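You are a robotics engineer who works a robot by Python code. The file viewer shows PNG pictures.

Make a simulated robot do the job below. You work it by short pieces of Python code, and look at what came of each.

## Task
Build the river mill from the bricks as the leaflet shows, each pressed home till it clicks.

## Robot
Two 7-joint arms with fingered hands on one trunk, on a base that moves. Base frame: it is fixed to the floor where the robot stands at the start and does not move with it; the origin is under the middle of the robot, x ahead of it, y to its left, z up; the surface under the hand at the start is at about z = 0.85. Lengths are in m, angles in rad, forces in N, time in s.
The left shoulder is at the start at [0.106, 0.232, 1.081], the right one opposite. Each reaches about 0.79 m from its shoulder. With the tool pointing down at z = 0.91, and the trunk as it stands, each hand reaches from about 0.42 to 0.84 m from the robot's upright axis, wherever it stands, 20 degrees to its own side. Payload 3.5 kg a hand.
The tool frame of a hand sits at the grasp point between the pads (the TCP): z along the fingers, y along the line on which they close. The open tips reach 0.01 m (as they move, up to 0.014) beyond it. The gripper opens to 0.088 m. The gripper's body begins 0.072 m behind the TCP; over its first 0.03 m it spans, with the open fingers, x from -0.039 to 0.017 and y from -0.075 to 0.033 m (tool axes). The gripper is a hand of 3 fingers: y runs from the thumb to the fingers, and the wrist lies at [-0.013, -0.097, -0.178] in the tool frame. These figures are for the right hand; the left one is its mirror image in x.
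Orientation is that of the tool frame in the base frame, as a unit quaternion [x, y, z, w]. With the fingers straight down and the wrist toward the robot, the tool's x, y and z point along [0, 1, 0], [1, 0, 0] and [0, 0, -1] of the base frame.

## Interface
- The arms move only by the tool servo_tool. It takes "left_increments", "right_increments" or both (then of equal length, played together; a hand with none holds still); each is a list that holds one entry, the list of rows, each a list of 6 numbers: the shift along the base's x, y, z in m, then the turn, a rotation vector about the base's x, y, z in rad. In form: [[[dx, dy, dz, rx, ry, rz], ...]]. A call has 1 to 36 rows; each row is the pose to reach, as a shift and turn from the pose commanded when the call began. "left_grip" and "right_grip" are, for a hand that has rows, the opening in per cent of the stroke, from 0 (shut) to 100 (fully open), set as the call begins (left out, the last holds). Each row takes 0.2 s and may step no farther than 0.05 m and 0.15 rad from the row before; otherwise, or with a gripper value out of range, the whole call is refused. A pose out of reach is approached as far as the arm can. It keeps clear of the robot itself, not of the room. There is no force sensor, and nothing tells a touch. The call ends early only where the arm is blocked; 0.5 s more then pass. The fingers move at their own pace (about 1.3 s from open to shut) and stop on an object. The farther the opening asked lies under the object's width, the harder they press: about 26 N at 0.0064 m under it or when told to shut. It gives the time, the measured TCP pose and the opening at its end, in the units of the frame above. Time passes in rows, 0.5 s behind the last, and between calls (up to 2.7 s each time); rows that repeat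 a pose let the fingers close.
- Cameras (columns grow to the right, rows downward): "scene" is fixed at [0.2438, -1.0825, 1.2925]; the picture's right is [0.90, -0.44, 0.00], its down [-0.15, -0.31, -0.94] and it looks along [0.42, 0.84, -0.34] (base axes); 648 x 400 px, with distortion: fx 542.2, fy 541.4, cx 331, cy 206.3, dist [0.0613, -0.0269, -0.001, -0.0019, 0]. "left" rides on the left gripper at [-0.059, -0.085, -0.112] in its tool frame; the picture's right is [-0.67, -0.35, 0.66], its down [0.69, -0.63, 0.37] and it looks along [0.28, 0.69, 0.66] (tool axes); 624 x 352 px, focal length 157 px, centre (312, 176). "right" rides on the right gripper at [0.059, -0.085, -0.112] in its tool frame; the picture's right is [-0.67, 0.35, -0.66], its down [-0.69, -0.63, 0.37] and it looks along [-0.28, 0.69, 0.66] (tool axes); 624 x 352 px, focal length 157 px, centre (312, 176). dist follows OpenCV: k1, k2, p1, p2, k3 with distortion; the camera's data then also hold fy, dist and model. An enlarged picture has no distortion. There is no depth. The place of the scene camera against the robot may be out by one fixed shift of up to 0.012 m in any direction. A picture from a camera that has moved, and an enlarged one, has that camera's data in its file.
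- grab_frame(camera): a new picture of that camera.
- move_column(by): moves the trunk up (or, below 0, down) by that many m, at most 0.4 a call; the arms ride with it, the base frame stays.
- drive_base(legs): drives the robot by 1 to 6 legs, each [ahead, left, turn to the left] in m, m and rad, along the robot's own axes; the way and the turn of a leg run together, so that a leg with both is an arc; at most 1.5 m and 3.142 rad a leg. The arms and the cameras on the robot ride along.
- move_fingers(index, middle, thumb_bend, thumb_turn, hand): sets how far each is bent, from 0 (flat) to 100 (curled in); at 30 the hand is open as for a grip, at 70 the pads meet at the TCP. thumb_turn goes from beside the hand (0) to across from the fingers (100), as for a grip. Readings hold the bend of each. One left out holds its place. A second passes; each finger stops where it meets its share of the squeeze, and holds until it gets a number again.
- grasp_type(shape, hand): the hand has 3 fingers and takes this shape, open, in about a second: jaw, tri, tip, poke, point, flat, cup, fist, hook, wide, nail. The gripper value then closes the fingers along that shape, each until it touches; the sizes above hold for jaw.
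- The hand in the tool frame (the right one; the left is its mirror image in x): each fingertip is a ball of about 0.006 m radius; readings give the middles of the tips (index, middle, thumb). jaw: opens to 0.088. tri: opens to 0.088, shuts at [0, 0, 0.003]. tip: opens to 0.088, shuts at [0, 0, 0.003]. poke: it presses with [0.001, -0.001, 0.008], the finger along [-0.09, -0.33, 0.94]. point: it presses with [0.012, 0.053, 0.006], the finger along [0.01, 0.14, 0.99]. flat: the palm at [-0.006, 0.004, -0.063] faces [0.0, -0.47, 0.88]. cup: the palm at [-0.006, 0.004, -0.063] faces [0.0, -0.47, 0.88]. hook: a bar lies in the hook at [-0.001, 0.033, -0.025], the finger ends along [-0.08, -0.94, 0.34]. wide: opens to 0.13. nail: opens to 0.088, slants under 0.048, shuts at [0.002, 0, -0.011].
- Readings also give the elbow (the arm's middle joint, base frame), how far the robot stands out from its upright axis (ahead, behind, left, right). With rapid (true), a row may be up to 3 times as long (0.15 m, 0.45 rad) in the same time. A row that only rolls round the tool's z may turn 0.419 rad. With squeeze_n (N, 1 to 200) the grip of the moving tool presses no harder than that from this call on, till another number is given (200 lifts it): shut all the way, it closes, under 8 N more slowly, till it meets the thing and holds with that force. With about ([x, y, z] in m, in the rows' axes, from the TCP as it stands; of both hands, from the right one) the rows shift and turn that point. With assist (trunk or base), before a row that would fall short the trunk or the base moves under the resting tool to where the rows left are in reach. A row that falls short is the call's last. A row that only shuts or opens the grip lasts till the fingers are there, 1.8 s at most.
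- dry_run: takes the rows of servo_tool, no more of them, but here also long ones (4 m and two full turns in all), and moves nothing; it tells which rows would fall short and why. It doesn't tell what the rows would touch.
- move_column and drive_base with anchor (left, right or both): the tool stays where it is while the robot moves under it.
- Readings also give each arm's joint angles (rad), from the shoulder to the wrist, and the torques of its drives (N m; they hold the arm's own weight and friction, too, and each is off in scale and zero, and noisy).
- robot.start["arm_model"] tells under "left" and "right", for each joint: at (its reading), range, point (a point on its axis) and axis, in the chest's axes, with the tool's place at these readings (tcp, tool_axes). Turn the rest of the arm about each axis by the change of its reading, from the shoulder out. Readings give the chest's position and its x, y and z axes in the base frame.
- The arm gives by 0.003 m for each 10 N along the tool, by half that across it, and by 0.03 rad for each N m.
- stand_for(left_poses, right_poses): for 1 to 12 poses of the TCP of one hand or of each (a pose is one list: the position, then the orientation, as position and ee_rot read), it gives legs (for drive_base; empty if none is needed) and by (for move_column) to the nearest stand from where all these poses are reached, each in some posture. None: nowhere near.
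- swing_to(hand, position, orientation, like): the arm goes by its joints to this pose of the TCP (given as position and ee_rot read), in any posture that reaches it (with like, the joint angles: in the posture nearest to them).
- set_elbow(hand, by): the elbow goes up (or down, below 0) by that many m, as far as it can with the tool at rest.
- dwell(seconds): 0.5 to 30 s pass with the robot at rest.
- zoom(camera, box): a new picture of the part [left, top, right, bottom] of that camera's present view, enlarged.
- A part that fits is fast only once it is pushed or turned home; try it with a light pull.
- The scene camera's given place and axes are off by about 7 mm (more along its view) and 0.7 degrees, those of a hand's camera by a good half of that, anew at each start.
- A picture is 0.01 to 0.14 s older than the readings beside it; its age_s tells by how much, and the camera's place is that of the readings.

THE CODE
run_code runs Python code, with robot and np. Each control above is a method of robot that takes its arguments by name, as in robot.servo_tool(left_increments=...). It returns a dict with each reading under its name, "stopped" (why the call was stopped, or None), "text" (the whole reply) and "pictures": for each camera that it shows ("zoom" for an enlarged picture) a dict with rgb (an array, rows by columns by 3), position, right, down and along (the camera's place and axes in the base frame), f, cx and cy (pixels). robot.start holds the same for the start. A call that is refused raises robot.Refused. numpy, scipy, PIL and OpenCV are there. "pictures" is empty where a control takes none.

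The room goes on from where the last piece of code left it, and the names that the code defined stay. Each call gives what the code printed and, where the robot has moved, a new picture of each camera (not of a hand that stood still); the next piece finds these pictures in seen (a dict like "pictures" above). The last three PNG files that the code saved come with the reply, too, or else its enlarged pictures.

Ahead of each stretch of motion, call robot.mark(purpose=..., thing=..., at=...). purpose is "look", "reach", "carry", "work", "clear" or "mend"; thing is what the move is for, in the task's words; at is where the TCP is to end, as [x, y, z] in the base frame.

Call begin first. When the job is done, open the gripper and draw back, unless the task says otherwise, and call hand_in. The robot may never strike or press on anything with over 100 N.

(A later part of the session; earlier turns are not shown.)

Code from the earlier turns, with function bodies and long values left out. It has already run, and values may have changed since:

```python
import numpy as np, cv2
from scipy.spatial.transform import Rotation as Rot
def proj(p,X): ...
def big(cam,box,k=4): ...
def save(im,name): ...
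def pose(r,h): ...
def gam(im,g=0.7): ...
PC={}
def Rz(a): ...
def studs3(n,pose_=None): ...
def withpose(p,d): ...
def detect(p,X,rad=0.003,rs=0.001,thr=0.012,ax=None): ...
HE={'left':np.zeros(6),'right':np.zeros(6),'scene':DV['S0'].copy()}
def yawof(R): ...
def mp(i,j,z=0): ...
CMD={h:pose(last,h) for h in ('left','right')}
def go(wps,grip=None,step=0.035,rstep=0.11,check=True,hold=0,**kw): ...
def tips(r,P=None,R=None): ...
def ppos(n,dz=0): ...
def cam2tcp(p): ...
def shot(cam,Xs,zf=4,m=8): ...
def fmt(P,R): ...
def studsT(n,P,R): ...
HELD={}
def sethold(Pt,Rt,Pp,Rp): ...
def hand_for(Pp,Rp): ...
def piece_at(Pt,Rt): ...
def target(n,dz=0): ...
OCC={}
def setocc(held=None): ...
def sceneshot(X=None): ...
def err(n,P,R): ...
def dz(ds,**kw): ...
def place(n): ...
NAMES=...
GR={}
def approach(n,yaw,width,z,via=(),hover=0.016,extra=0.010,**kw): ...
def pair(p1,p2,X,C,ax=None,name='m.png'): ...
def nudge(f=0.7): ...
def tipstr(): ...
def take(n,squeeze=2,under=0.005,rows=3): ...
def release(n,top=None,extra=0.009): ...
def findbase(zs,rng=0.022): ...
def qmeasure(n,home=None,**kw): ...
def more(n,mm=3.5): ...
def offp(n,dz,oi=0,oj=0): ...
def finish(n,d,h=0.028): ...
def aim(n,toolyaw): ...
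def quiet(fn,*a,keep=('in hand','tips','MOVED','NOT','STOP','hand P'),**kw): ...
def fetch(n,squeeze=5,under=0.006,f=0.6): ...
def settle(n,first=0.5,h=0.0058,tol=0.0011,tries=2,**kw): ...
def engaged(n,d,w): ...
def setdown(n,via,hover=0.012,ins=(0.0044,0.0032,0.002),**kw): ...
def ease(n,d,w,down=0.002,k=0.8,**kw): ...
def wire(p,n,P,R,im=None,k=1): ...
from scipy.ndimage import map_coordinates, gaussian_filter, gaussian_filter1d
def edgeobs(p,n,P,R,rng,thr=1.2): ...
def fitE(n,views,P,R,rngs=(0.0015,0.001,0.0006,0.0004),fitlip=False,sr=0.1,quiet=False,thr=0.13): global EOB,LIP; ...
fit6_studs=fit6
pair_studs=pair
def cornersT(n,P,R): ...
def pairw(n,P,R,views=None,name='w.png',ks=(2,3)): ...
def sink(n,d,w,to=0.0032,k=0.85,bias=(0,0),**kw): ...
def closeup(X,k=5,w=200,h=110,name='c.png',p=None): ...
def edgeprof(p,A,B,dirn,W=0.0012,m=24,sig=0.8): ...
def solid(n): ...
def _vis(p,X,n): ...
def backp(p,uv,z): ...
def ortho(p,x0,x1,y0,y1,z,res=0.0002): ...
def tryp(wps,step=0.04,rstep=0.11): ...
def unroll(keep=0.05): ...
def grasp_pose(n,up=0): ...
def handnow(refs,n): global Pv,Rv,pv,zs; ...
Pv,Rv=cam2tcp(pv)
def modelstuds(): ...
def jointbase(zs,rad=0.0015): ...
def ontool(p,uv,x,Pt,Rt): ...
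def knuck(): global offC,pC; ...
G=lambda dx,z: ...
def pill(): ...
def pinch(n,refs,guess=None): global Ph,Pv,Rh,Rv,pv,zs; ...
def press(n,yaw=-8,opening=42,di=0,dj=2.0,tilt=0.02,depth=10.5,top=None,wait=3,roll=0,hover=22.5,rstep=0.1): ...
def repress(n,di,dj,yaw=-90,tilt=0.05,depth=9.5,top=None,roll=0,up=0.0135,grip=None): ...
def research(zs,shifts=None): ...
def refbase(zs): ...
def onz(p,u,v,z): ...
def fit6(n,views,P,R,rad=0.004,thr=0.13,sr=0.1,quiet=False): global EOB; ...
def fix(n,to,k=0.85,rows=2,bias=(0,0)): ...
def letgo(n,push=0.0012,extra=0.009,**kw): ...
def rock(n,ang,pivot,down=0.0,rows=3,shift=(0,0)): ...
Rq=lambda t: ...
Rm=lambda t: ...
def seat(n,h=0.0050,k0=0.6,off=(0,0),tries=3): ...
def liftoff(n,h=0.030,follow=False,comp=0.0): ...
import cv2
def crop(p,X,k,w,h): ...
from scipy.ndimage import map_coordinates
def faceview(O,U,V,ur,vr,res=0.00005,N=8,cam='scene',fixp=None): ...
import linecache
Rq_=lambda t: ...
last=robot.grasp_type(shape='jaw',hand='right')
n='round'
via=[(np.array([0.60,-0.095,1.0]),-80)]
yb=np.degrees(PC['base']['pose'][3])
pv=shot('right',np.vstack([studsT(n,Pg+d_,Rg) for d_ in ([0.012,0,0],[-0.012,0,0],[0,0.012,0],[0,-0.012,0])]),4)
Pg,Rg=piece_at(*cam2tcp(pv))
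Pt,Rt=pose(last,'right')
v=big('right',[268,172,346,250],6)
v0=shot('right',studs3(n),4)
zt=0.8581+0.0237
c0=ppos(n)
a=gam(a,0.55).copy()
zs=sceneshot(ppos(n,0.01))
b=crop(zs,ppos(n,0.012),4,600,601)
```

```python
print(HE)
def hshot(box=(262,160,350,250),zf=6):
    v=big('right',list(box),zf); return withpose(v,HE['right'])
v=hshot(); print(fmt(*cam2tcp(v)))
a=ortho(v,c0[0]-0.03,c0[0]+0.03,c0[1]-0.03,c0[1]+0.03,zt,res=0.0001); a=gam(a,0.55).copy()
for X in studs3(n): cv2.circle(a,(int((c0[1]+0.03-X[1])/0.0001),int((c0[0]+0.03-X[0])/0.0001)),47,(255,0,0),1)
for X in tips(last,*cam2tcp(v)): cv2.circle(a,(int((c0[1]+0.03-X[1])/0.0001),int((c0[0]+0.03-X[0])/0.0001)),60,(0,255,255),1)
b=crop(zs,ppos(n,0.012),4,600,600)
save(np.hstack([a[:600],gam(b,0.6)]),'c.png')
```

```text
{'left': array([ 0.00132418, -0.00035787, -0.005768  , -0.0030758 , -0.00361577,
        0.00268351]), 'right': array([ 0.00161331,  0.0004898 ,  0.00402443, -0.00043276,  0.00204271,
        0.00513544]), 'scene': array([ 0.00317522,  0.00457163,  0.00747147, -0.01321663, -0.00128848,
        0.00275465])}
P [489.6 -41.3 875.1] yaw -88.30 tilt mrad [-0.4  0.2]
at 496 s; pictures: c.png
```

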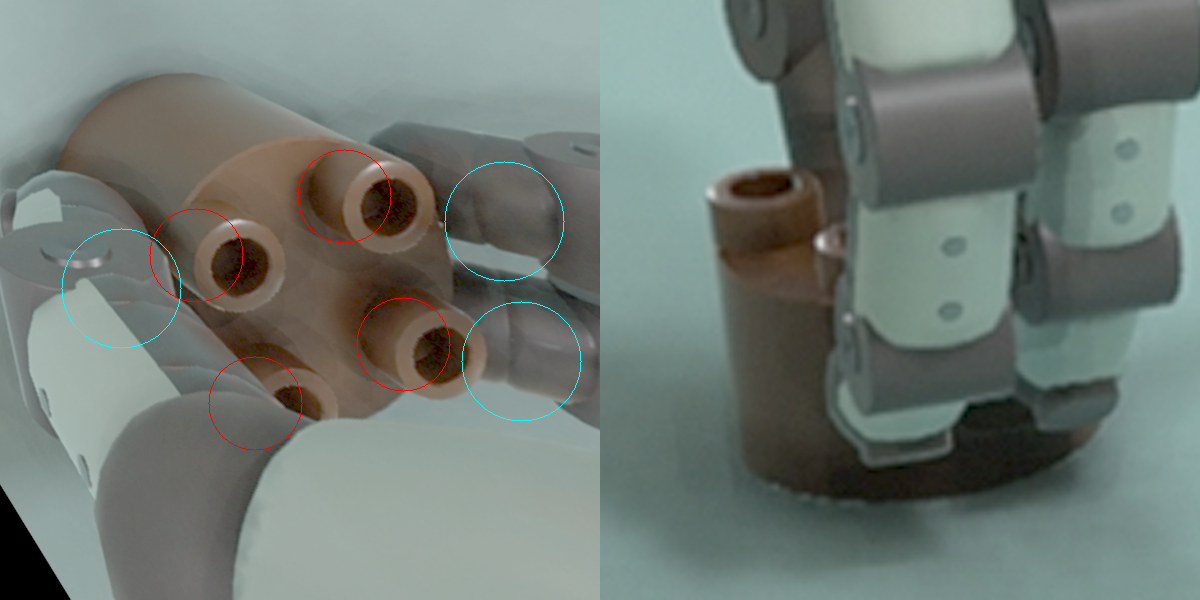

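```python
pv=v; Pv,Rv=cam2tcp(pv); setocc(); OCC.pop(n)
Pg=ppos(n)+[-0.001,-0.004,0]; Rg=Rz(PC[n]['pose'][3])
Ph,Rh,k=fit6_studs(n,[pv],Pg,Rg,rad=0.002,thr=0.06); print(Ph,Rh[:,2],k)
def cyl(p,P,R,im,k,off):
    t=np.linspace(0,2*np.pi,60)
    for z in (0,0.0192):
        X=P+(R@np.stack([0.0159*np.cos(t),0.0159*np.sin(t),z+0*t])).T
        for u in (proj(p,X)-off)*k: cv2.circle(im,(int(u[0]),int(u[1])),1,(255,255,0),-1)
    for S in studsT(n,P,R):
        X=S+(R@np.stack([0.0047*np.cos(t),0.0047*np.sin(t),0*t])).T
        for u in (proj(p,X)-off)*k: cv2.circle(im,(int(u[0]),int(u[1])),1,(255,0,0),-1)
def roundview(P,R,ks=(2,4)):
    ims=[]
    for p,k in zip((pv,zs),ks):
        C=P+[0,0,0.012]; im=gam(crop(p,C,k,600,500),0.6).copy(); off=proj(p,C)[0]-np.array([300,250])/k; cyl(p,P,R,im,k,off); ims.append(im)
    save(np.hstack(ims),'w.png')
roundview(Ph,Rh)
print(((tips(last,Pv,Rv)-Ph)@Rv*1000).round(1))
```

```text
round studs [3] drop 0 rms 0.0 P [487.8 -42.8 859.9] yaw -159.17 up [-28. -31.] sd [0.3 0.4 0.4 5.4 5.7 2.4]
[ 0.48781018 -0.04277101  0.85991375] [-0.02823157 -0.03129117  0.99911153] 3
[[  7.   18.4 -12.5]
 [ -7.1  19.7 -12.2]
 [  1.4 -20.1 -12.5]]
at 496 s; pictures: w.png
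```

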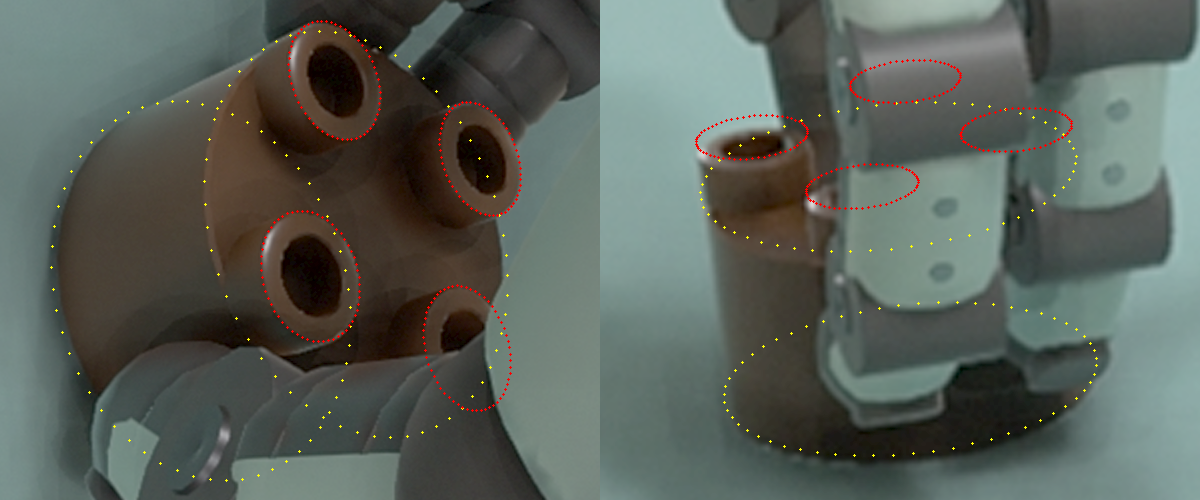

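```python
sethold(Pv,Rv,np.array([0.4880,-0.0432,0.8593]),Rz(np.radians(-159.2))); aim(n,-20); print(HELD['p']*1000)
robot.mark(purpose='carry',thing=NAMES[n],at=hand_for(*target(n))[0].tolist())
P0,R0=CMD['right']; Hf=offp(n,0.012); yf=np.degrees(yawof(Hf[1])); print(Hf[0],yf)
r=go([(P0+[0,0,0.012],R0),(P0+[0.012,0.002,0.04],-84),(np.array([0.64,-0.02,0.945]),-40),(np.array([0.735,-0.06,0.935]),yf-6),offp(n,0.03,0,0.003),Hf],step=0.032,rstep=0.10)
if r and not r.get('bad'): d,w=qmeasure(n)
```

```text
aim (8, 7, 0, 270) off 0.9
[-1.62975357  1.81099933 15.77691546]
[ 0.75601439 -0.08041913  0.89230736] -5.527019075895277
t 500.7 P [ 0.7558 -0.0832  0.8921] err [-0.2 -2.8 -0.2] [-4.  2.  5.] gap 0.0267 q [1.85, 1.29, -1.71, 1.59, -2.22, 1.1, -2.3]
cmd err [-1.3 -2.6  0. ] [-3.  2.  1.] | in hand [-2.7  0.4 15.8] tips [[19.5, 0.2, 12.4], [15.3, -13.3, 12.5], [-18.8, 10.8, 13.2]] | >> round off target (i,j,up) mm [-3.53 -2.86 12.05] turn mrad [-19.  24. -25.] | round studs [3, 1] drop 0 rms 0.03
at 501 s; pictures: scene, right, m.png
```

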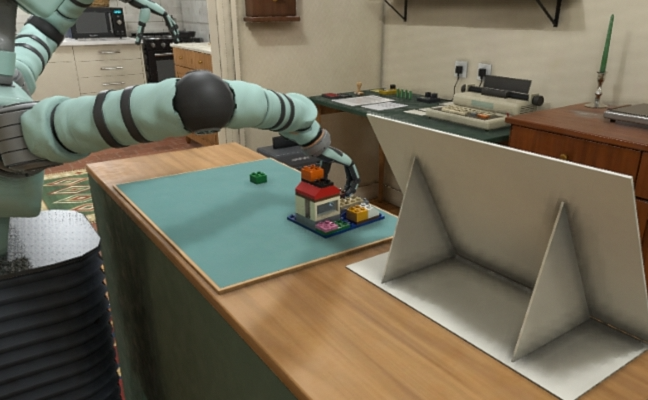

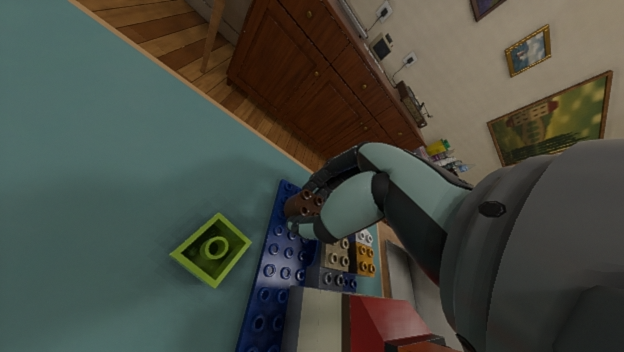

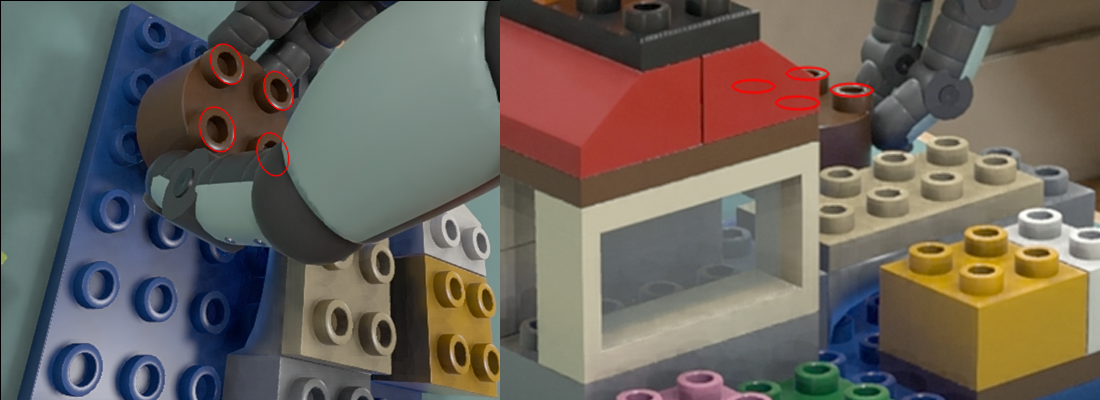

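```python
import re
def showdef(name,which=-1):
    found=[]
    for k in sorted([k for k in linecache.cache if re.fullmatch(r'code\d+',str(k))],key=lambda s:int(s[4:])):
        L=linecache.cache[k][2]
        for i,l in enumerate(L):
            if l.startswith('def %s('%name):
                j=i+1
                while j<len(L) and (L[j].startswith(' ') or not L[j].strip()): j+=1
                found.append((k,''.join(L[i:j])))
    print([f[0] for f in found]); print(found[which][1])
showdef('fitE'); showdef('edgeobs'); showdef('fit6'); showdef('measure')
```

```text
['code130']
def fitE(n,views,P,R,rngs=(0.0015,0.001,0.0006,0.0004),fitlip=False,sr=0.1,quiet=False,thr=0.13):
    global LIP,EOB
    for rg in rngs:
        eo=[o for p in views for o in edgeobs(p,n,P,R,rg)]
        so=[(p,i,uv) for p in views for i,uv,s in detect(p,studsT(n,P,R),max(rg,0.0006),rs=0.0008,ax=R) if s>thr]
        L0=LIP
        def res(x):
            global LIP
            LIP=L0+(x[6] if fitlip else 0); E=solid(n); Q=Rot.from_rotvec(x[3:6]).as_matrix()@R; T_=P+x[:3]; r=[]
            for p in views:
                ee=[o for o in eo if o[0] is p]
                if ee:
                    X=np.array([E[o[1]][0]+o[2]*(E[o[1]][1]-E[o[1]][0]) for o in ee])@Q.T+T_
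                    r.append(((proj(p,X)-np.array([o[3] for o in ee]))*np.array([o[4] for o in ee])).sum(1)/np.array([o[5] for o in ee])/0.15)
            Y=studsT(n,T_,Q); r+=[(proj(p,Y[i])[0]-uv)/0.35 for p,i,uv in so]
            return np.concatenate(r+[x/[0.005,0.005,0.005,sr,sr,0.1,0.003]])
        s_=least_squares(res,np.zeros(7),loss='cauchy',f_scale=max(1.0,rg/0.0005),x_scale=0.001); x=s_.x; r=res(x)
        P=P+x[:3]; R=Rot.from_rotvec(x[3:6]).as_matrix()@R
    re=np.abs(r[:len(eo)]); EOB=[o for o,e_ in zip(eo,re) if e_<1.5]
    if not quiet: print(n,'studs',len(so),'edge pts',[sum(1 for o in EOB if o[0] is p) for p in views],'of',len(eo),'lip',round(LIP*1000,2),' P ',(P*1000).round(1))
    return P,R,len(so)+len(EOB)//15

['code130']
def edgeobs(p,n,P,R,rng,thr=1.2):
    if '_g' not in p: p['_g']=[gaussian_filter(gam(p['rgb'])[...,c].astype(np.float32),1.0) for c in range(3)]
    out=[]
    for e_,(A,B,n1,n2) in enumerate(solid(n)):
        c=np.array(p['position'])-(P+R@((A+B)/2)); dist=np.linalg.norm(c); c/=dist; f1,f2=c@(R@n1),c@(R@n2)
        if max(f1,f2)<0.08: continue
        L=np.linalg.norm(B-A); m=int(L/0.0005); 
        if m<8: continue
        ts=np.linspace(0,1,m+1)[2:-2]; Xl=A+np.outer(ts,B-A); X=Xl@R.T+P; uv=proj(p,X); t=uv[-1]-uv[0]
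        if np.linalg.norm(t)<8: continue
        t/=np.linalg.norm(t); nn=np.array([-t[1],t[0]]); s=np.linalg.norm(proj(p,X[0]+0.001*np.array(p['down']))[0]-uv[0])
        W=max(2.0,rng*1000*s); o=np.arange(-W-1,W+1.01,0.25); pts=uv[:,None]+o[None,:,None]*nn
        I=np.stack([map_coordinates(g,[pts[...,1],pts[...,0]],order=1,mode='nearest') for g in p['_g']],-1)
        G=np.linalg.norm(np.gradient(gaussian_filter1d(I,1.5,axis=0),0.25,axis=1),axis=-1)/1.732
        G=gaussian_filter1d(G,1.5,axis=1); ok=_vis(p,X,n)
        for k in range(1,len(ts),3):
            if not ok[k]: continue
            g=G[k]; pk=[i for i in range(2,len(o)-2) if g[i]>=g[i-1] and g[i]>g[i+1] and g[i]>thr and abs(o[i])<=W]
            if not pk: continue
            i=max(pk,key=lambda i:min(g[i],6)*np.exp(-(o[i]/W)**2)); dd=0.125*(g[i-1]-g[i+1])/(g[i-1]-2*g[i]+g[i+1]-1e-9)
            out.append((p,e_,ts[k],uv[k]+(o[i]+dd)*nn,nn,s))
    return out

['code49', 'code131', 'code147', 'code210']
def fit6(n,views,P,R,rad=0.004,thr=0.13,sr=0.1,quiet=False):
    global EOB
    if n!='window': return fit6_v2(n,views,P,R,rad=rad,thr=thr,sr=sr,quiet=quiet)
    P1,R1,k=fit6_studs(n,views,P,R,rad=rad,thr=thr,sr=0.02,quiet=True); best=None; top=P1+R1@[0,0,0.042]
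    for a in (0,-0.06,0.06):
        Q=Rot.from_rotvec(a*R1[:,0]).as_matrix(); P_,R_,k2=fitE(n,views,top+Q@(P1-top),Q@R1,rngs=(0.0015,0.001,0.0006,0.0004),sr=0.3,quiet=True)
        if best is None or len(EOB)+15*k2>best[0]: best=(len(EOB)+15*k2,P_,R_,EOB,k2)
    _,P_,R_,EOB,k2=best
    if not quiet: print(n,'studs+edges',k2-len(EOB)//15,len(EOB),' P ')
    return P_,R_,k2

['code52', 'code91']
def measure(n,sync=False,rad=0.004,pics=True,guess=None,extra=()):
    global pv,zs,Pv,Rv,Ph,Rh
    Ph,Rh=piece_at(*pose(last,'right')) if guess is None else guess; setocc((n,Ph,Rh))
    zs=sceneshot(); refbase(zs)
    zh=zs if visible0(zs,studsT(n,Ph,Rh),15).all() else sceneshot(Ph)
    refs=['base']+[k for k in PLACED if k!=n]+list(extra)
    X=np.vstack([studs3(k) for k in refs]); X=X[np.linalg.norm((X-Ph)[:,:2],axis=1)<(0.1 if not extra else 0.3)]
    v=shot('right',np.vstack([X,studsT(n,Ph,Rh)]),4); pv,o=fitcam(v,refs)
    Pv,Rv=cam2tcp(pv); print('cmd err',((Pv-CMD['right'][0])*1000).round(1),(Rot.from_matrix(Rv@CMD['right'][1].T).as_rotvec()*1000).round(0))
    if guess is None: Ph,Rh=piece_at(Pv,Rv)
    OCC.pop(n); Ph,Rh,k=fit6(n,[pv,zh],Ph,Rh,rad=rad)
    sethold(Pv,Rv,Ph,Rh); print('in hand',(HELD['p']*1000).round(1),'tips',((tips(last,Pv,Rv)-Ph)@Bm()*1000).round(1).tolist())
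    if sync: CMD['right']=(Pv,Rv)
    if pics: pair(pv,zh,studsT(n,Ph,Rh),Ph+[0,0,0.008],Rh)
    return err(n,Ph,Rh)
at 501 s; pictures: none, as the robot has not moved
```

```python
from scipy.ndimage import gaussian_filter
from scipy.optimize import least_squares
def roundpts(p,P,R,r=0.0158,h=0.0192):
    c=R.T@(np.array(p['position'])-P); a0=np.arctan2(c[1],c[0]); da=np.arccos(r/np.hypot(c[0],c[1])); out=[]
    for a in np.arange(a0-da+0.05,a0+da-0.05,0.06): out.append((np.array([r*np.cos(a),r*np.sin(a),0]),np.array([-np.sin(a),np.cos(a),0])))
    for a in np.arange(0,2*np.pi,0.08):
        if abs((a%(np.pi/2))-np.pi/4)>0.42: out.append((np.array([r*np.cos(a),r*np.sin(a),h]),np.array([-np.sin(a),np.cos(a),0])))
    for a in (a0-da,a0+da):
        for z in np.arange(0.001,h-0.0005,0.001): out.append((np.array([r*np.cos(a),r*np.sin(a),z]),np.array([0,0,1.0])))
    return out
def fitR(n,views,P,R,rngs=(0.0015,0.001,0.0006,0.0004),sr=0.05,thr=0.10,quiet=False):
    global ROB
    for rg in rngs:
        eo=[]
        for p in views:
            if '_g' not in p: p['_g']=[gaussian_filter(gam(p['rgb'])[...,c].astype(np.float32),1.0) for c in range(3)]
            pts=roundpts(p,P,R); X=np.array([q[0] for q in pts])@R.T+P; T=np.array([q[1] for q in pts])@R.T; ok=_vis(p,X,n)
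            for (xl,_),x,t,o_ in zip(pts,X,T,ok):
                if not o_: continue
                uv=proj(p,x)[0]; tt=proj(p,x+0.0005*t)[0]-uv; tt/=np.linalg.norm(tt); nn=np.array([-tt[1],tt[0]])
                s=np.linalg.norm(proj(p,x+0.001*np.array(p['down']))[0]-uv); W=max(2.0,rg*1000*s); o=np.arange(-W-1,W+1.01,0.25)
                I=0
                for k in (-1.5,0,1.5):
                    q=uv+k*tt+o[:,None]*nn; I=I+np.stack([map_coordinates(g,[q[:,1],q[:,0]],order=1,mode='nearest') for g in p['_g']],-1)/3
                g=gaussian_filter1d(np.linalg.norm(np.gradient(I,0.25,axis=0),axis=-1)/1.732,1.5)
                pk=[i for i in range(2,len(o)-2) if g[i]>=g[i-1] and g[i]>g[i+1] and g[i]>1.2 and abs(o[i])<=W]
                if not pk: continue
                i=max(pk,key=lambda i:min(g[i],6)*np.exp(-(o[i]/W)**2)); eo.append((p,xl,uv+o[i]*nn,nn,s))
        so=[(p,i,uv) for p in views for i,uv,s in detect(p,studsT(n,P,R),max(rg,0.0006),rs=0.0008,ax=R) if s>thr]
        def res(x):
            Q=Rot.from_rotvec(x[3:6]).as_matrix()@R; T_=P+x[:3]
            r=[np.array([(proj(o[0],T_+Q@o[1])[0]-o[2])@o[3]/o[4]/0.2 for o in eo])]
            Y=studsT(n,T_,Q); r+=[(proj(p,Y[i])[0]-uv)/0.35 for p,i,uv in so]
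            return np.concatenate(r+[x/[0.003,0.003,0.003,sr,sr,0.1]])
        x=least_squares(res,np.zeros(6),loss='cauchy',f_scale=max(1.0,rg/0.0005),x_scale=0.001).x; r=res(x)
        P=P+x[:3]; R=Rot.from_rotvec(x[3:6]).as_matrix()@R
    ROB=[o for o,e_ in zip(eo,np.abs(r)) if e_<1.5]
    if not quiet: print(n,'studs+edges',len(so),[sum(1 for o in ROB if o[0] is p) for p in views],' P ')
    return P,R,len(so)+len(ROB)//15
def roundview(P,R,ks=(2.5,4)):
    ims=[]
    for p,k in zip((pv,zs),ks):
        C=P+[0,0,0.010]; im=gam(crop(p,C,k,600,460),0.6).copy(); off=proj(p,C)[0]-np.array([300,230])/k
        t=np.linspace(0,2*np.pi,40)
        for S in studsT(n,P,R):
            for u in (proj(p,S+(R@np.stack([0.0047*np.cos(t),0.0047*np.sin(t),0*t])).T)-off)*k: cv2.circle(im,(int(u[0]),int(u[1])),1,(255,0,0),-1)
        for xl,_ in roundpts(p,P,R):
            u=(proj(p,P+R@xl)[0]-off)*k; cv2.circle(im,(int(u[0]),int(u[1])),1,(255,0,0),-1)
        for o in ROB:
            if o[0] is p: u=(o[2]-off)*k; cv2.circle(im,(int(u[0]),int(u[1])),2,(255,255,0),-1)
        ims.append(im)
    save(np.hstack(ims),'m.png')
fit6_v3=fit6
def fit6(n,views,P,R,rad=0.004,thr=0.13,sr=0.1,quiet=False):
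    if n!='round': return fit6_v3(n,views,P,R,rad=rad,thr=thr,sr=sr,quiet=quiet)
    P1,R1,k=fit6_studs(n,views,P,R,rad=min(rad,0.003),thr=0.10,sr=0.02,quiet=True)
    return fitR(n,views,P1,R1,quiet=quiet)
pair_v3=pair
def pair(p1,p2,X,C,ax=None,name='m.png'):
    if n=='round': return roundview(Ph,Rh)
    return pair_v3(p1,p2,X,C,ax,name)
d,w=qmeasure(n)
```

```text
cmd err [-1.3 -2.6  0. ] [-3.  2.  1.] | in hand [-2.8  0.8 16.3] tips [[19.2, 0.4, 12.9], [15.0, -13.1, 13.0], [-19.1, 11.1, 13.7]] | >> round off target (i,j,up) mm [-3.23 -3.08 11.55] turn mrad [-15.  23. -23.] | round studs+edges 3 [71, 21]
at 501 s; pictures: m.png
```

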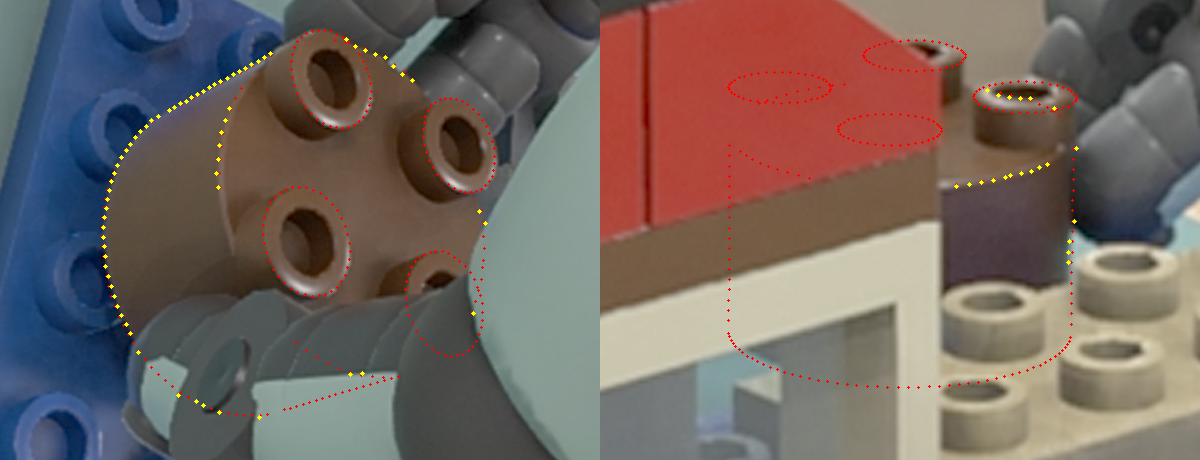

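```python
nudge(0.7); go([offp(n,0.008,0,0),offp(n,0.0048,0,0)],step=0.004,rstep=0.03,check=False); d,w=qmeasure(n)
```

```text
t 501.6 P [ 0.7584 -0.0784  0.8875] err [1.6 1.3 1.9] [ 2. -3. -0.] gap 0.0289 q [1.83, 1.29, -1.7, 1.59, -2.22, 1.05, -2.28]
cmd err [ 1.9 -0.1  2.1] [ 2. -2. -1.] | in hand [-3.4  1.1 15.7] tips [[19.2, 3.2, 13.7], [16.6, -10.7, 12.7], [-19.6, 8.4, 13.4]] | >> round off target (i,j,up) mm [ 1.99 -1.16  7.43] turn mrad [-15.   9.  36.] | round studs+edges 3 [71, 18]
at 502 s; pictures: scene, right, m.png
```

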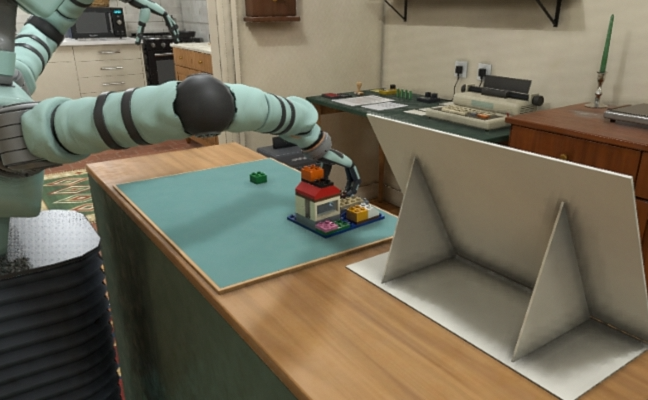

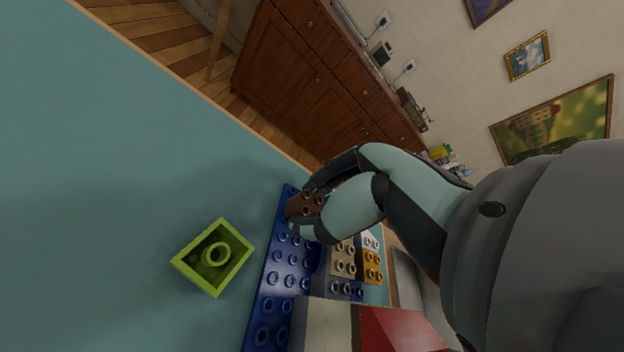

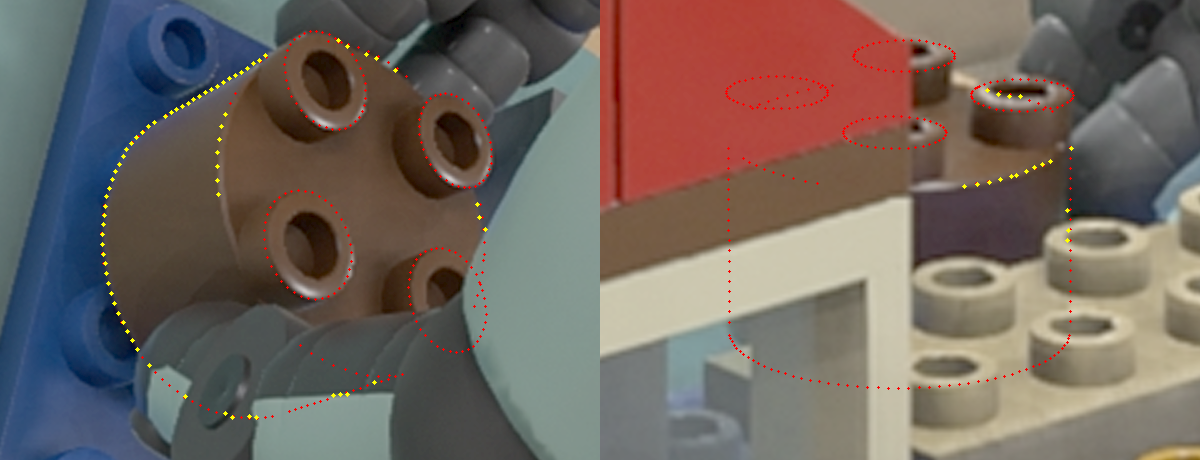

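```python
print(last['right_joint torques']); d,w=fix(n,0.0046,k=0.7); print(last['right_joint torques'])
```

```text
[12.66, 3.08, 5.38, -1.83, -0.23, -0.17, -0.02]
t 502.5 P [ 0.7563 -0.0781  0.8858] err [-0.2  1.2  0.9] [-3.  6.  1.] gap 0.0292 q [1.82, 1.29, -1.7, 1.6, -2.25, 1.06, -2.23]
cmd err [0.7 0.5 0.2] [-2.  6. -1.] | in hand [-3.2  1.1 15.6] tips [[19.2, 2.2, 13.7], [16.1, -11.7, 12.4], [-19.6, 9.6, 13.6]] | >> round off target (i,j,up) mm [0.76 0.5  4.97] turn mrad [ 4. -2. -2.] | round studs+edges 4 [68, 14] 
[12.39, 3.74, 5.58, -1.35, -0.31, -0.19, 0.0]
at 502 s; pictures: scene, m.png
```

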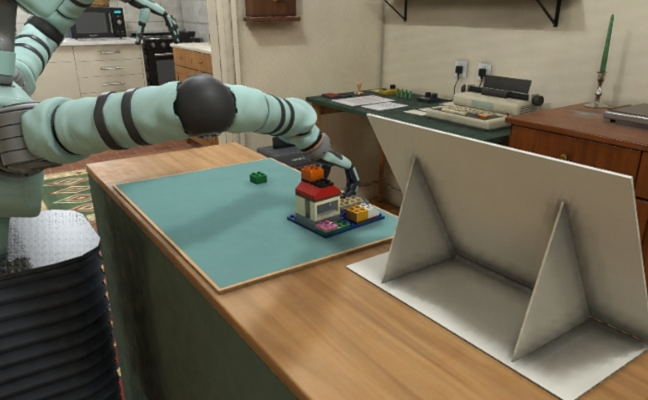

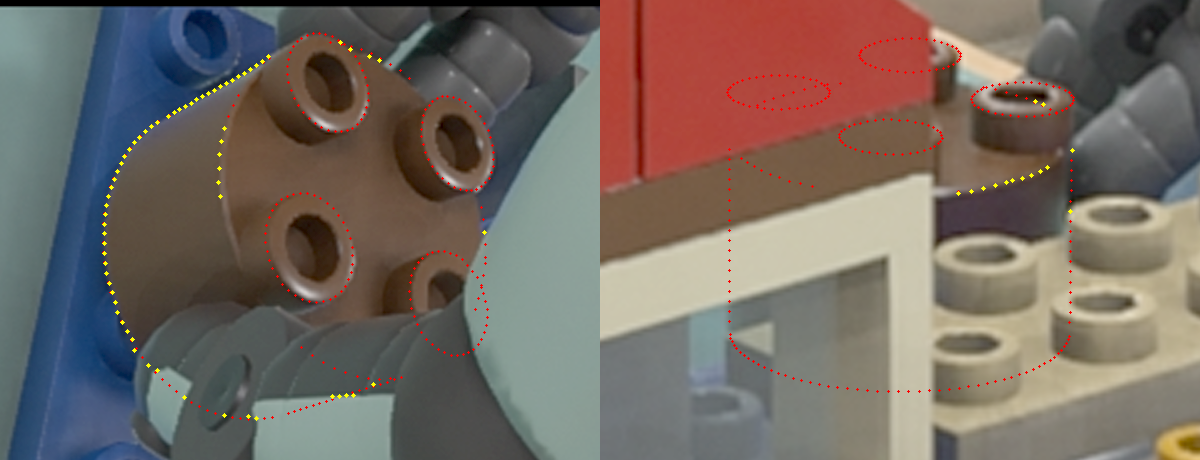

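```python
d,w=sink(n,d,w,to=0.0034,k=0.8); print(last['right_joint torques'],engaged(n,d,w))
```

```text
t 503.1 P [ 0.756  -0.0796  0.8836] err [-0.   0.2  0.2] [-3.  6. -0.] gap 0.0293 q [1.82, 1.29, -1.7, 1.6, -2.25, 1.06, -2.23]
cmd err [0.8 0.1 0.2] [-2.  6. -3.] | in hand [-3.3  1.5 15.6] tips [[18.8, 2.3, 13.7], [15.7, -11.5, 12.4], [-20.0, 9.8, 13.7]] | >> round off target (i,j,up) mm [ 0.54 -0.52  3.31] turn mrad [-13. -15. -14.] | round studs+edges 4 [65, 15] 
[13.12, 3.21, 5.48, -1.56, -0.18, -0.13, -0.02] False
at 503 s; pictures: scene, m.png
```

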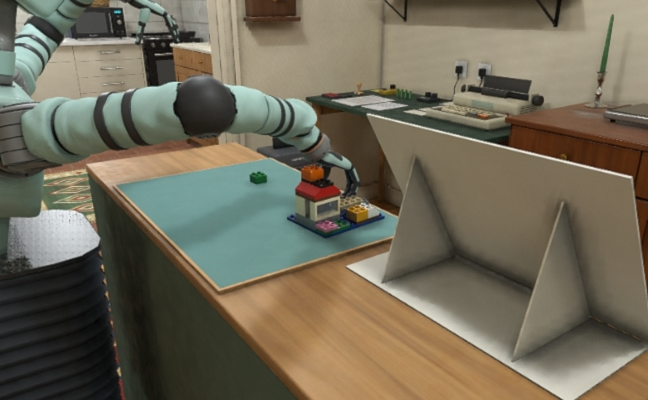

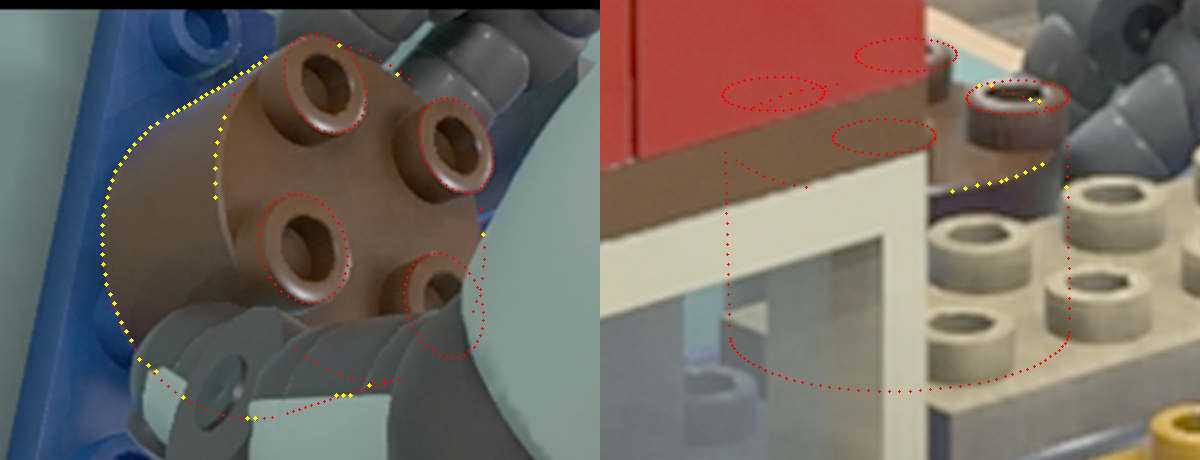

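```python
d,w=letgo(n,push=0.001); roundview(Ph,Rh)
```

```text
t 503.6 P [ 0.7567 -0.0789  0.8829] err [0.7 0.9 0.5] [-2.  1. -0.] gap 0.0293 q [1.82, 1.29, -1.7, 1.6, -2.25, 1.06, -2.22]
t 506.0 P [ 0.7558 -0.0801  0.9083] err [-0.2 -0.3  1.6] [-2.  1.  1.] gap 0.0401 q [1.86, 1.3, -1.69, 1.6, -2.21, 1.1, -2.28]
cmd err [ 0.7 -0.3  0.4] [-1.  6. -3.] | in hand [-3.6  0.9 39.6] tips [[25.6, -1.8, 37.5], [19.7, -13.7, 36.6], [-26.7, 11.9, 37.3]] | >> round off target (i,j,up) mm [ 0.34 -0.36  2.97] turn mrad [-33.  -6.  -2.] | round studs+edges 5 [84, 13]
at 506 s; pictures: scene, right, m.png
```

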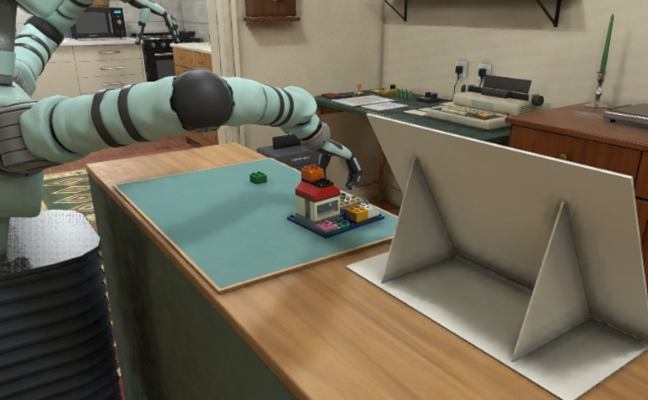

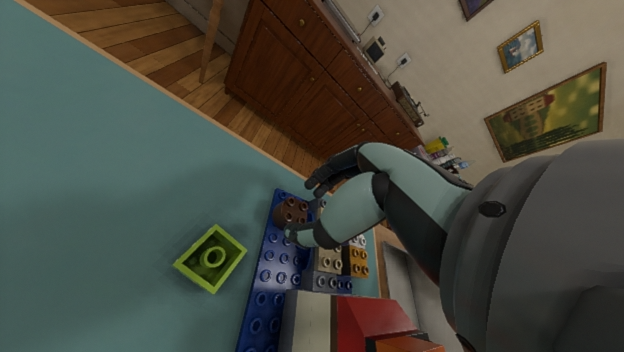

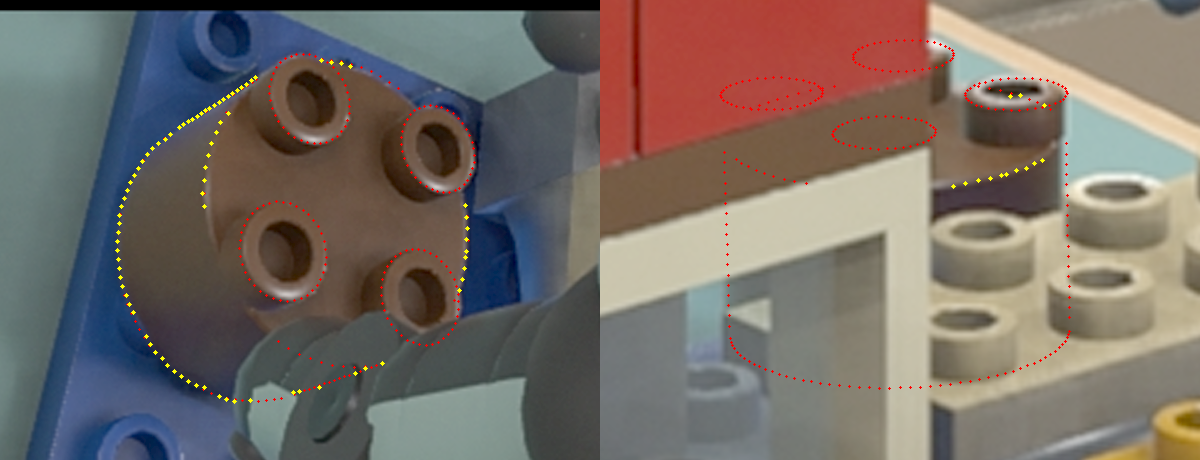

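```python
setocc(); OCC.pop(n,None)
P1,R1,k=fit6_studs(n,[pv,zs],Ph,Rh,rad=0.0015,thr=0.08,sr=0.1); err(n,P1,R1)
import functools
rp0=roundpts
for r_ in (0.0152,0.0155,0.0158):
    roundpts=functools.partial(rp0,r=r_)
    P2,R2,k=fitR(n,[pv,zs],P1,R1); print(r_); err(n,P2,R2)
roundpts=rp0
```

```text
round studs [4, 1] drop 0 rms 0.17 P [757.5 -82.3 867.8] yaw -76.49 up [ 6. 26.] sd [0.2 0.2 0.1 7.6 6.9 3.9]
>> round off target (i,j,up) mm [-0.21 -0.04  3.29] turn mrad [-23.  12.  -1.]
round studs+edges 5 [61, 18]  P 
0.0152
>> round off target (i,j,up) mm [0.38 0.43 3.  ] turn mrad [-2. -7.  7.]
round studs+edges 5 [73, 19]  P 
0.0155
>> round off target (i,j,up) mm [0.03 0.14 3.13] turn mrad [-11.   6.   4.]
round studs+edges 5 [84, 13]  P 
0.0158
>> round off target (i,j,up) mm [ 0.34 -0.36  2.96] turn mrad [-33.  -6.  -2.]
at 506 s; pictures: none, as the robot has not moved
```

```python
roundpts=functools.partial(rp0,r=0.0155)
nudge(0.6); d,w=press(n,yaw=-90,opening=11,di=2.6,dj=0.3,tilt=0.04,depth=7,wait=3,hover=24,rstep=0.14)
```

```text
t 509.3 P [ 0.7601 -0.0814  0.8975] err [-0.  -0.1  8.8] [-8. -4. -0.] gap 0.0105 q [1.96, 0.85, -1.89, 1.13, -2.36, 1.96, -1.67]
torque q1 8.05
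cmd err [-0.2  1.1  7.5] [-8. -5. -1.] | round NOT FOUND 0 | in hand [-2.9 -0.3 30.9] tips [[7.5, -9.5, 28.8], [-6.2, -8.4, 29.9], [2.8, 13.3, 26.7]] | >> round off target (i,j,up) mm [-0.08  0.17  0.84] turn mrad [43.  9. -0.] | round studs+edges 0 [86, 9] 
tips [[7.5, -9.5, 28.8], [-6.2, -8.4, 29.9], [2.8, 13.3, 26.7]]
at 509 s; pictures: scene, right, m.png
```

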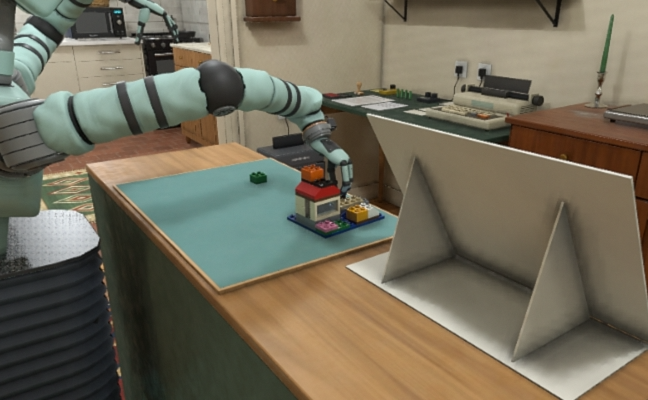

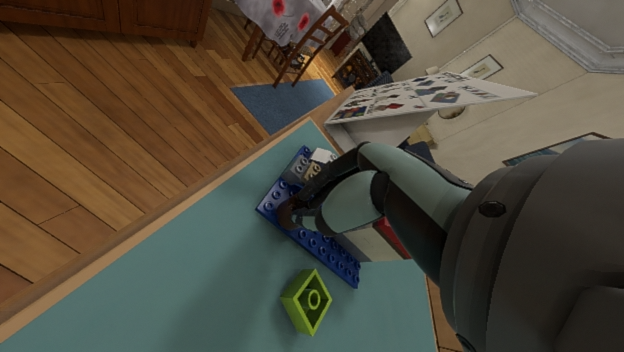

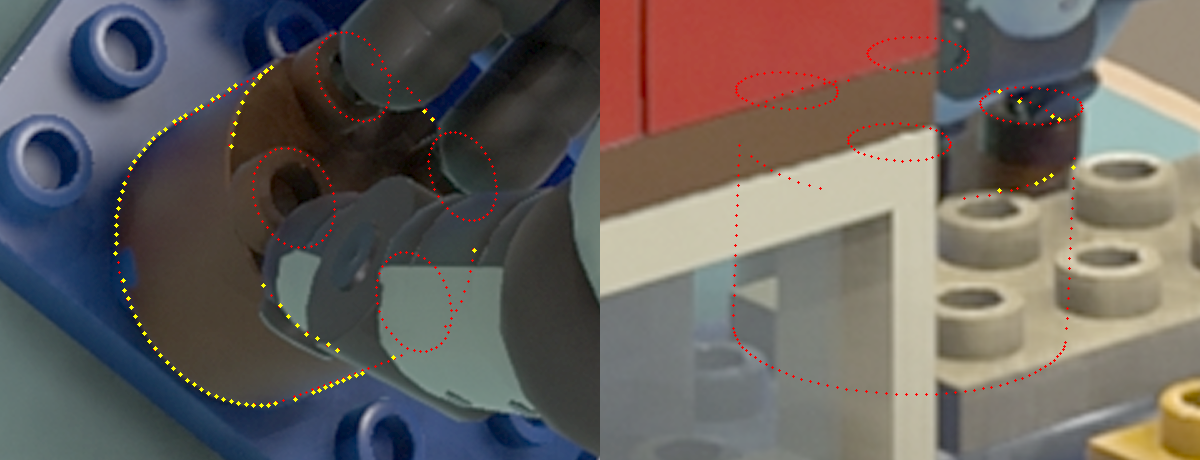

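```python
T=tips(last,Pv,Rv); d,w=rock(n,[-0.11,0,0],T[:2].mean(0)-[0,0,0.004],down=0.0005)
```

```text
t 510.5 P [ 0.7589 -0.0774  0.8953] err [-1.1  3.4  8.2] [-1. -5. -3.] gap 0.0114 q [1.98, 0.8, -1.95, 1.12, -2.41, 2.0, -1.64]
torque q1 6.83
cmd err [-0.9  2.4  8. ] [ 0. -5. -4.] | round NOT FOUND 0 | in hand [-2.2 -1.5 30.4] tips [[6.7, -7.8, 29.4], [-7.6, -7.0, 29.5], [2.0, 13.5, 26.4]] | >> round off target (i,j,up) mm [0.22 0.28 0.23] turn mrad [ -0.  -8. -17.] | round studs+edges 0 [85, 17] 
[[6.7, -7.8, 29.4], [-7.6, -7.0, 29.5], [2.0, 13.5, 26.4]]
at 510 s; pictures: scene, right, m.png
```

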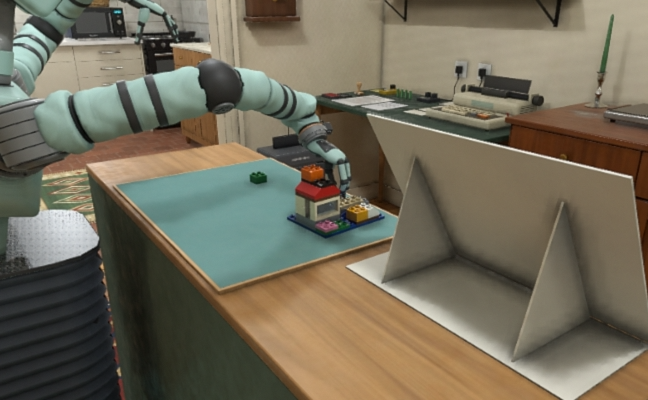

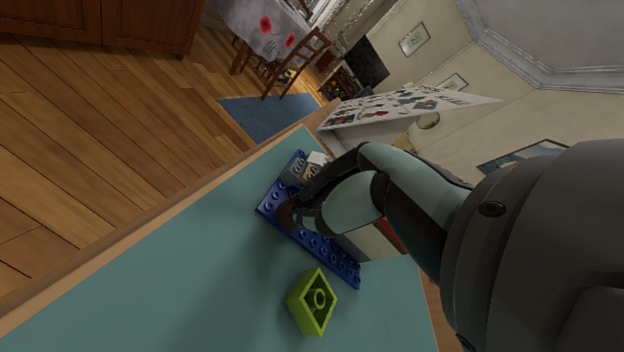

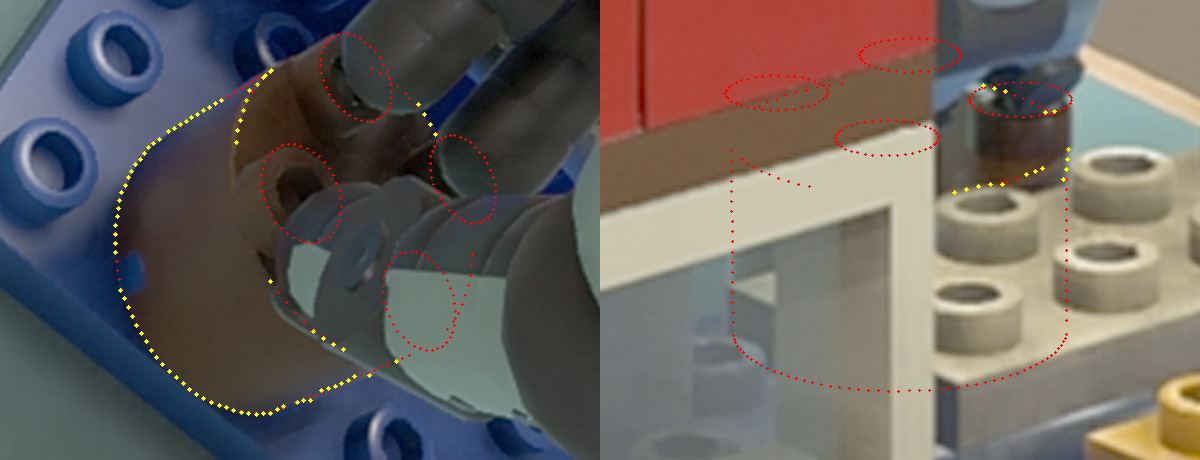

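```python
d,w=more(n,2.0)
ok=liftoff(n,h=0.034,comp=0.6)
setocc(); OCC.pop(n,None)
P1,R1,k=fit6_studs(n,[pv,zs],Ph,Rh,rad=0.0015,thr=0.08,sr=0.1); err(n,P1,R1)
```

```text
t 511.0 P [ 0.7586 -0.0771  0.8955] err [-1.4  3.7 10.4] [-0. -9. -3.] gap 0.0076 q [1.98, 0.8, -1.95, 1.12, -2.41, 2.0, -1.64]
torque q1 4.69
cmd err [-1.2  2.6 10.3] [ 2. -8. -7.] | round NOT FOUND 0 | in hand [-2.  -1.3 30.6] tips [[7.3, -8.4, 28.2], [-7.8, -6.8, 29.6], [2.1, 14.0, 25.4]] | >> round off target (i,j,up) mm [0.25 0.38 0.33] turn mrad [11. -6. 63.] | round studs+edges 0 [92, 16] 
t 513.2 P [ 0.7591 -0.0775  0.9201] err [-0.2  1.7  1. ] [-1.  1. -4.] gap 0.0092 q [2.04, 0.81, -1.98, 1.13, -2.39, 2.04, -1.69]
cmd err [0.2 1.2 0.1] [-3.  2. -5.] | in hand [-2.5 -4.9 54.4] tips [[8.1, -8.2, 52.2], [-5.0, -7.5, 54.0], [2.9, 14.2, 49.4]] | >> round off target (i,j,up) mm [0.07 0.21 0.16] turn mrad [5. 2. 0.] | round studs+edges 4 [110, 7] 
NOT HOME
round studs [3, 1] drop 0 rms 0.22 P [757.6 -82.1 864.7] yaw -76.51 up [ 6. -0.] sd [0.2 0.3 0.1 9.9 9.7 6.1]
>> round off target (i,j,up) mm [-0.08  0.16  0.12] turn mrad [ 2.  6. -1.]
at 513 s; pictures: scene, right, m.png
```

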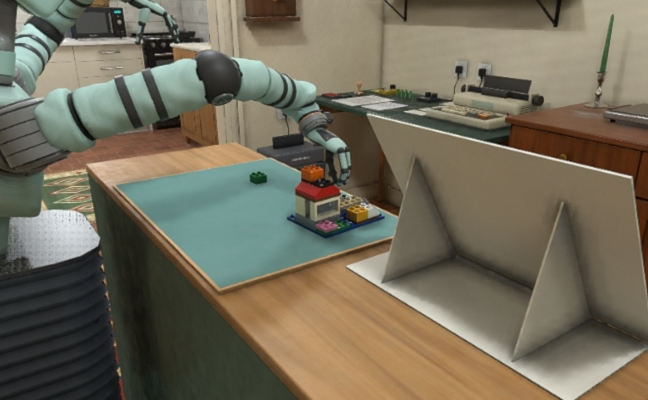

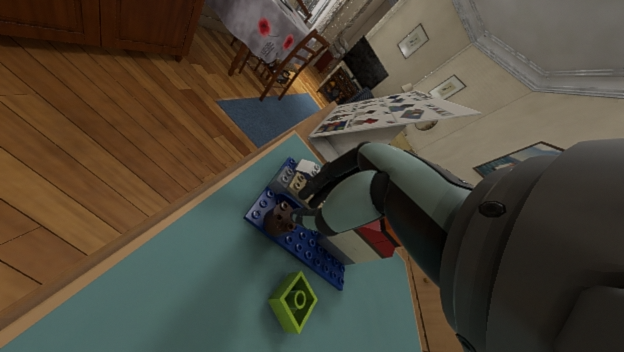

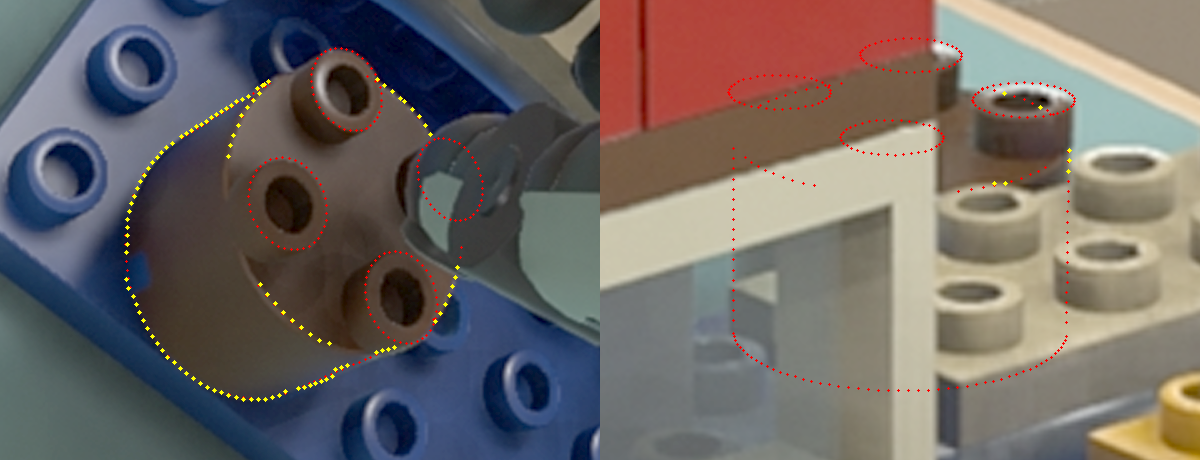

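```python
place('round')
for k in ['tanP','yellow','white','round']:
    setocc(); OCC.pop(k,None)
    try:
        P1,R1,kk=fit6_studs(k,[pv,zs],*target(k),rad=0.0015,thr=0.08,sr=0.005,quiet=True); print(kk,end=' '); err(k,P1,R1)
    except Exception as e: print(k,e)
n='green'
GR[n]=dict(yaw=-77,width=0.032,z=0.016,extra=0.010,dx=0.0013,dy=0.0004)
via=[(np.array([0.735,-0.01,0.935]),-77)]
print(tryp(via+[grasp_pose(n,0.04),grasp_pose(n,0),grasp_pose(n,0.05),(mp(8,7,0.07),yb-90),(mp(8,7,0.035),yb-90)]))
```

```text
9 >> tanP off target (i,j,up) mm [-0.05  0.12  0.05] turn mrad [ 3. -1. -1.]
4 >> yellow off target (i,j,up) mm [-0.99 -0.8   0.49] turn mrad [1. 2. 3.]
4 >> white off target (i,j,up) mm [0.02 0.17 0.07] turn mrad [-3.  0.  1.]
4 >> round off target (i,j,up) mm [-0.01  0.13  0.1 ] turn mrad [ 1.  3. -0.]
every row is in reach
at 513 s; pictures: scene
```

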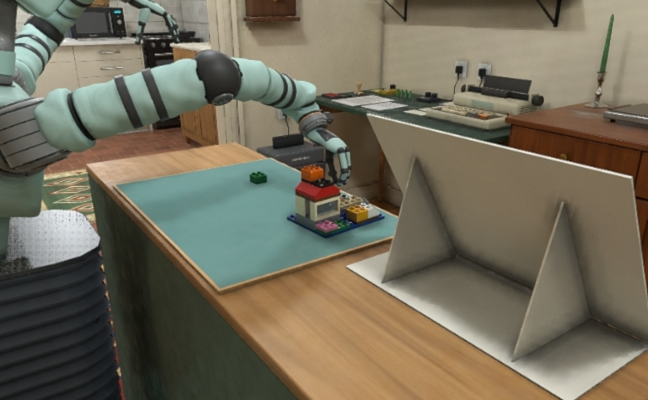

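```python
r=approach(n,-77,0.032,0.016,via=via,extra=0.010,dx=0.0013,dy=0.0004)
handnow([n],n); print(fmt(Pv,Rv),tipstr()); pairw(n,ppos(n),Rz(PC[n]['pose'][3]),ks=(2,4))
```

```text
t 516.0 P [0.6613 0.1706 0.8903] err [-0.1  0.5  0.2] [ 2. -2. -1.] gap 0.0393 q [2.07, 0.32, -1.83, 1.01, -2.25, 2.23, -1.45]

cmd err [-0.5  1.6 -0.3] tips vs piece [[5.6, 26.1, -27.5], [-7.8, 24.5, -28.6], [1.9, -28.5, -29.4]]
P [661.  171.7 889.8] yaw -77.00 tilt mrad [ 0.5 -4.8] [[4.4, 27.4, 4.2], [-9.0, 25.8, 3.0], [0.7, -27.2, 2.3]]
at 516 s; pictures: scene, right, w.png
```

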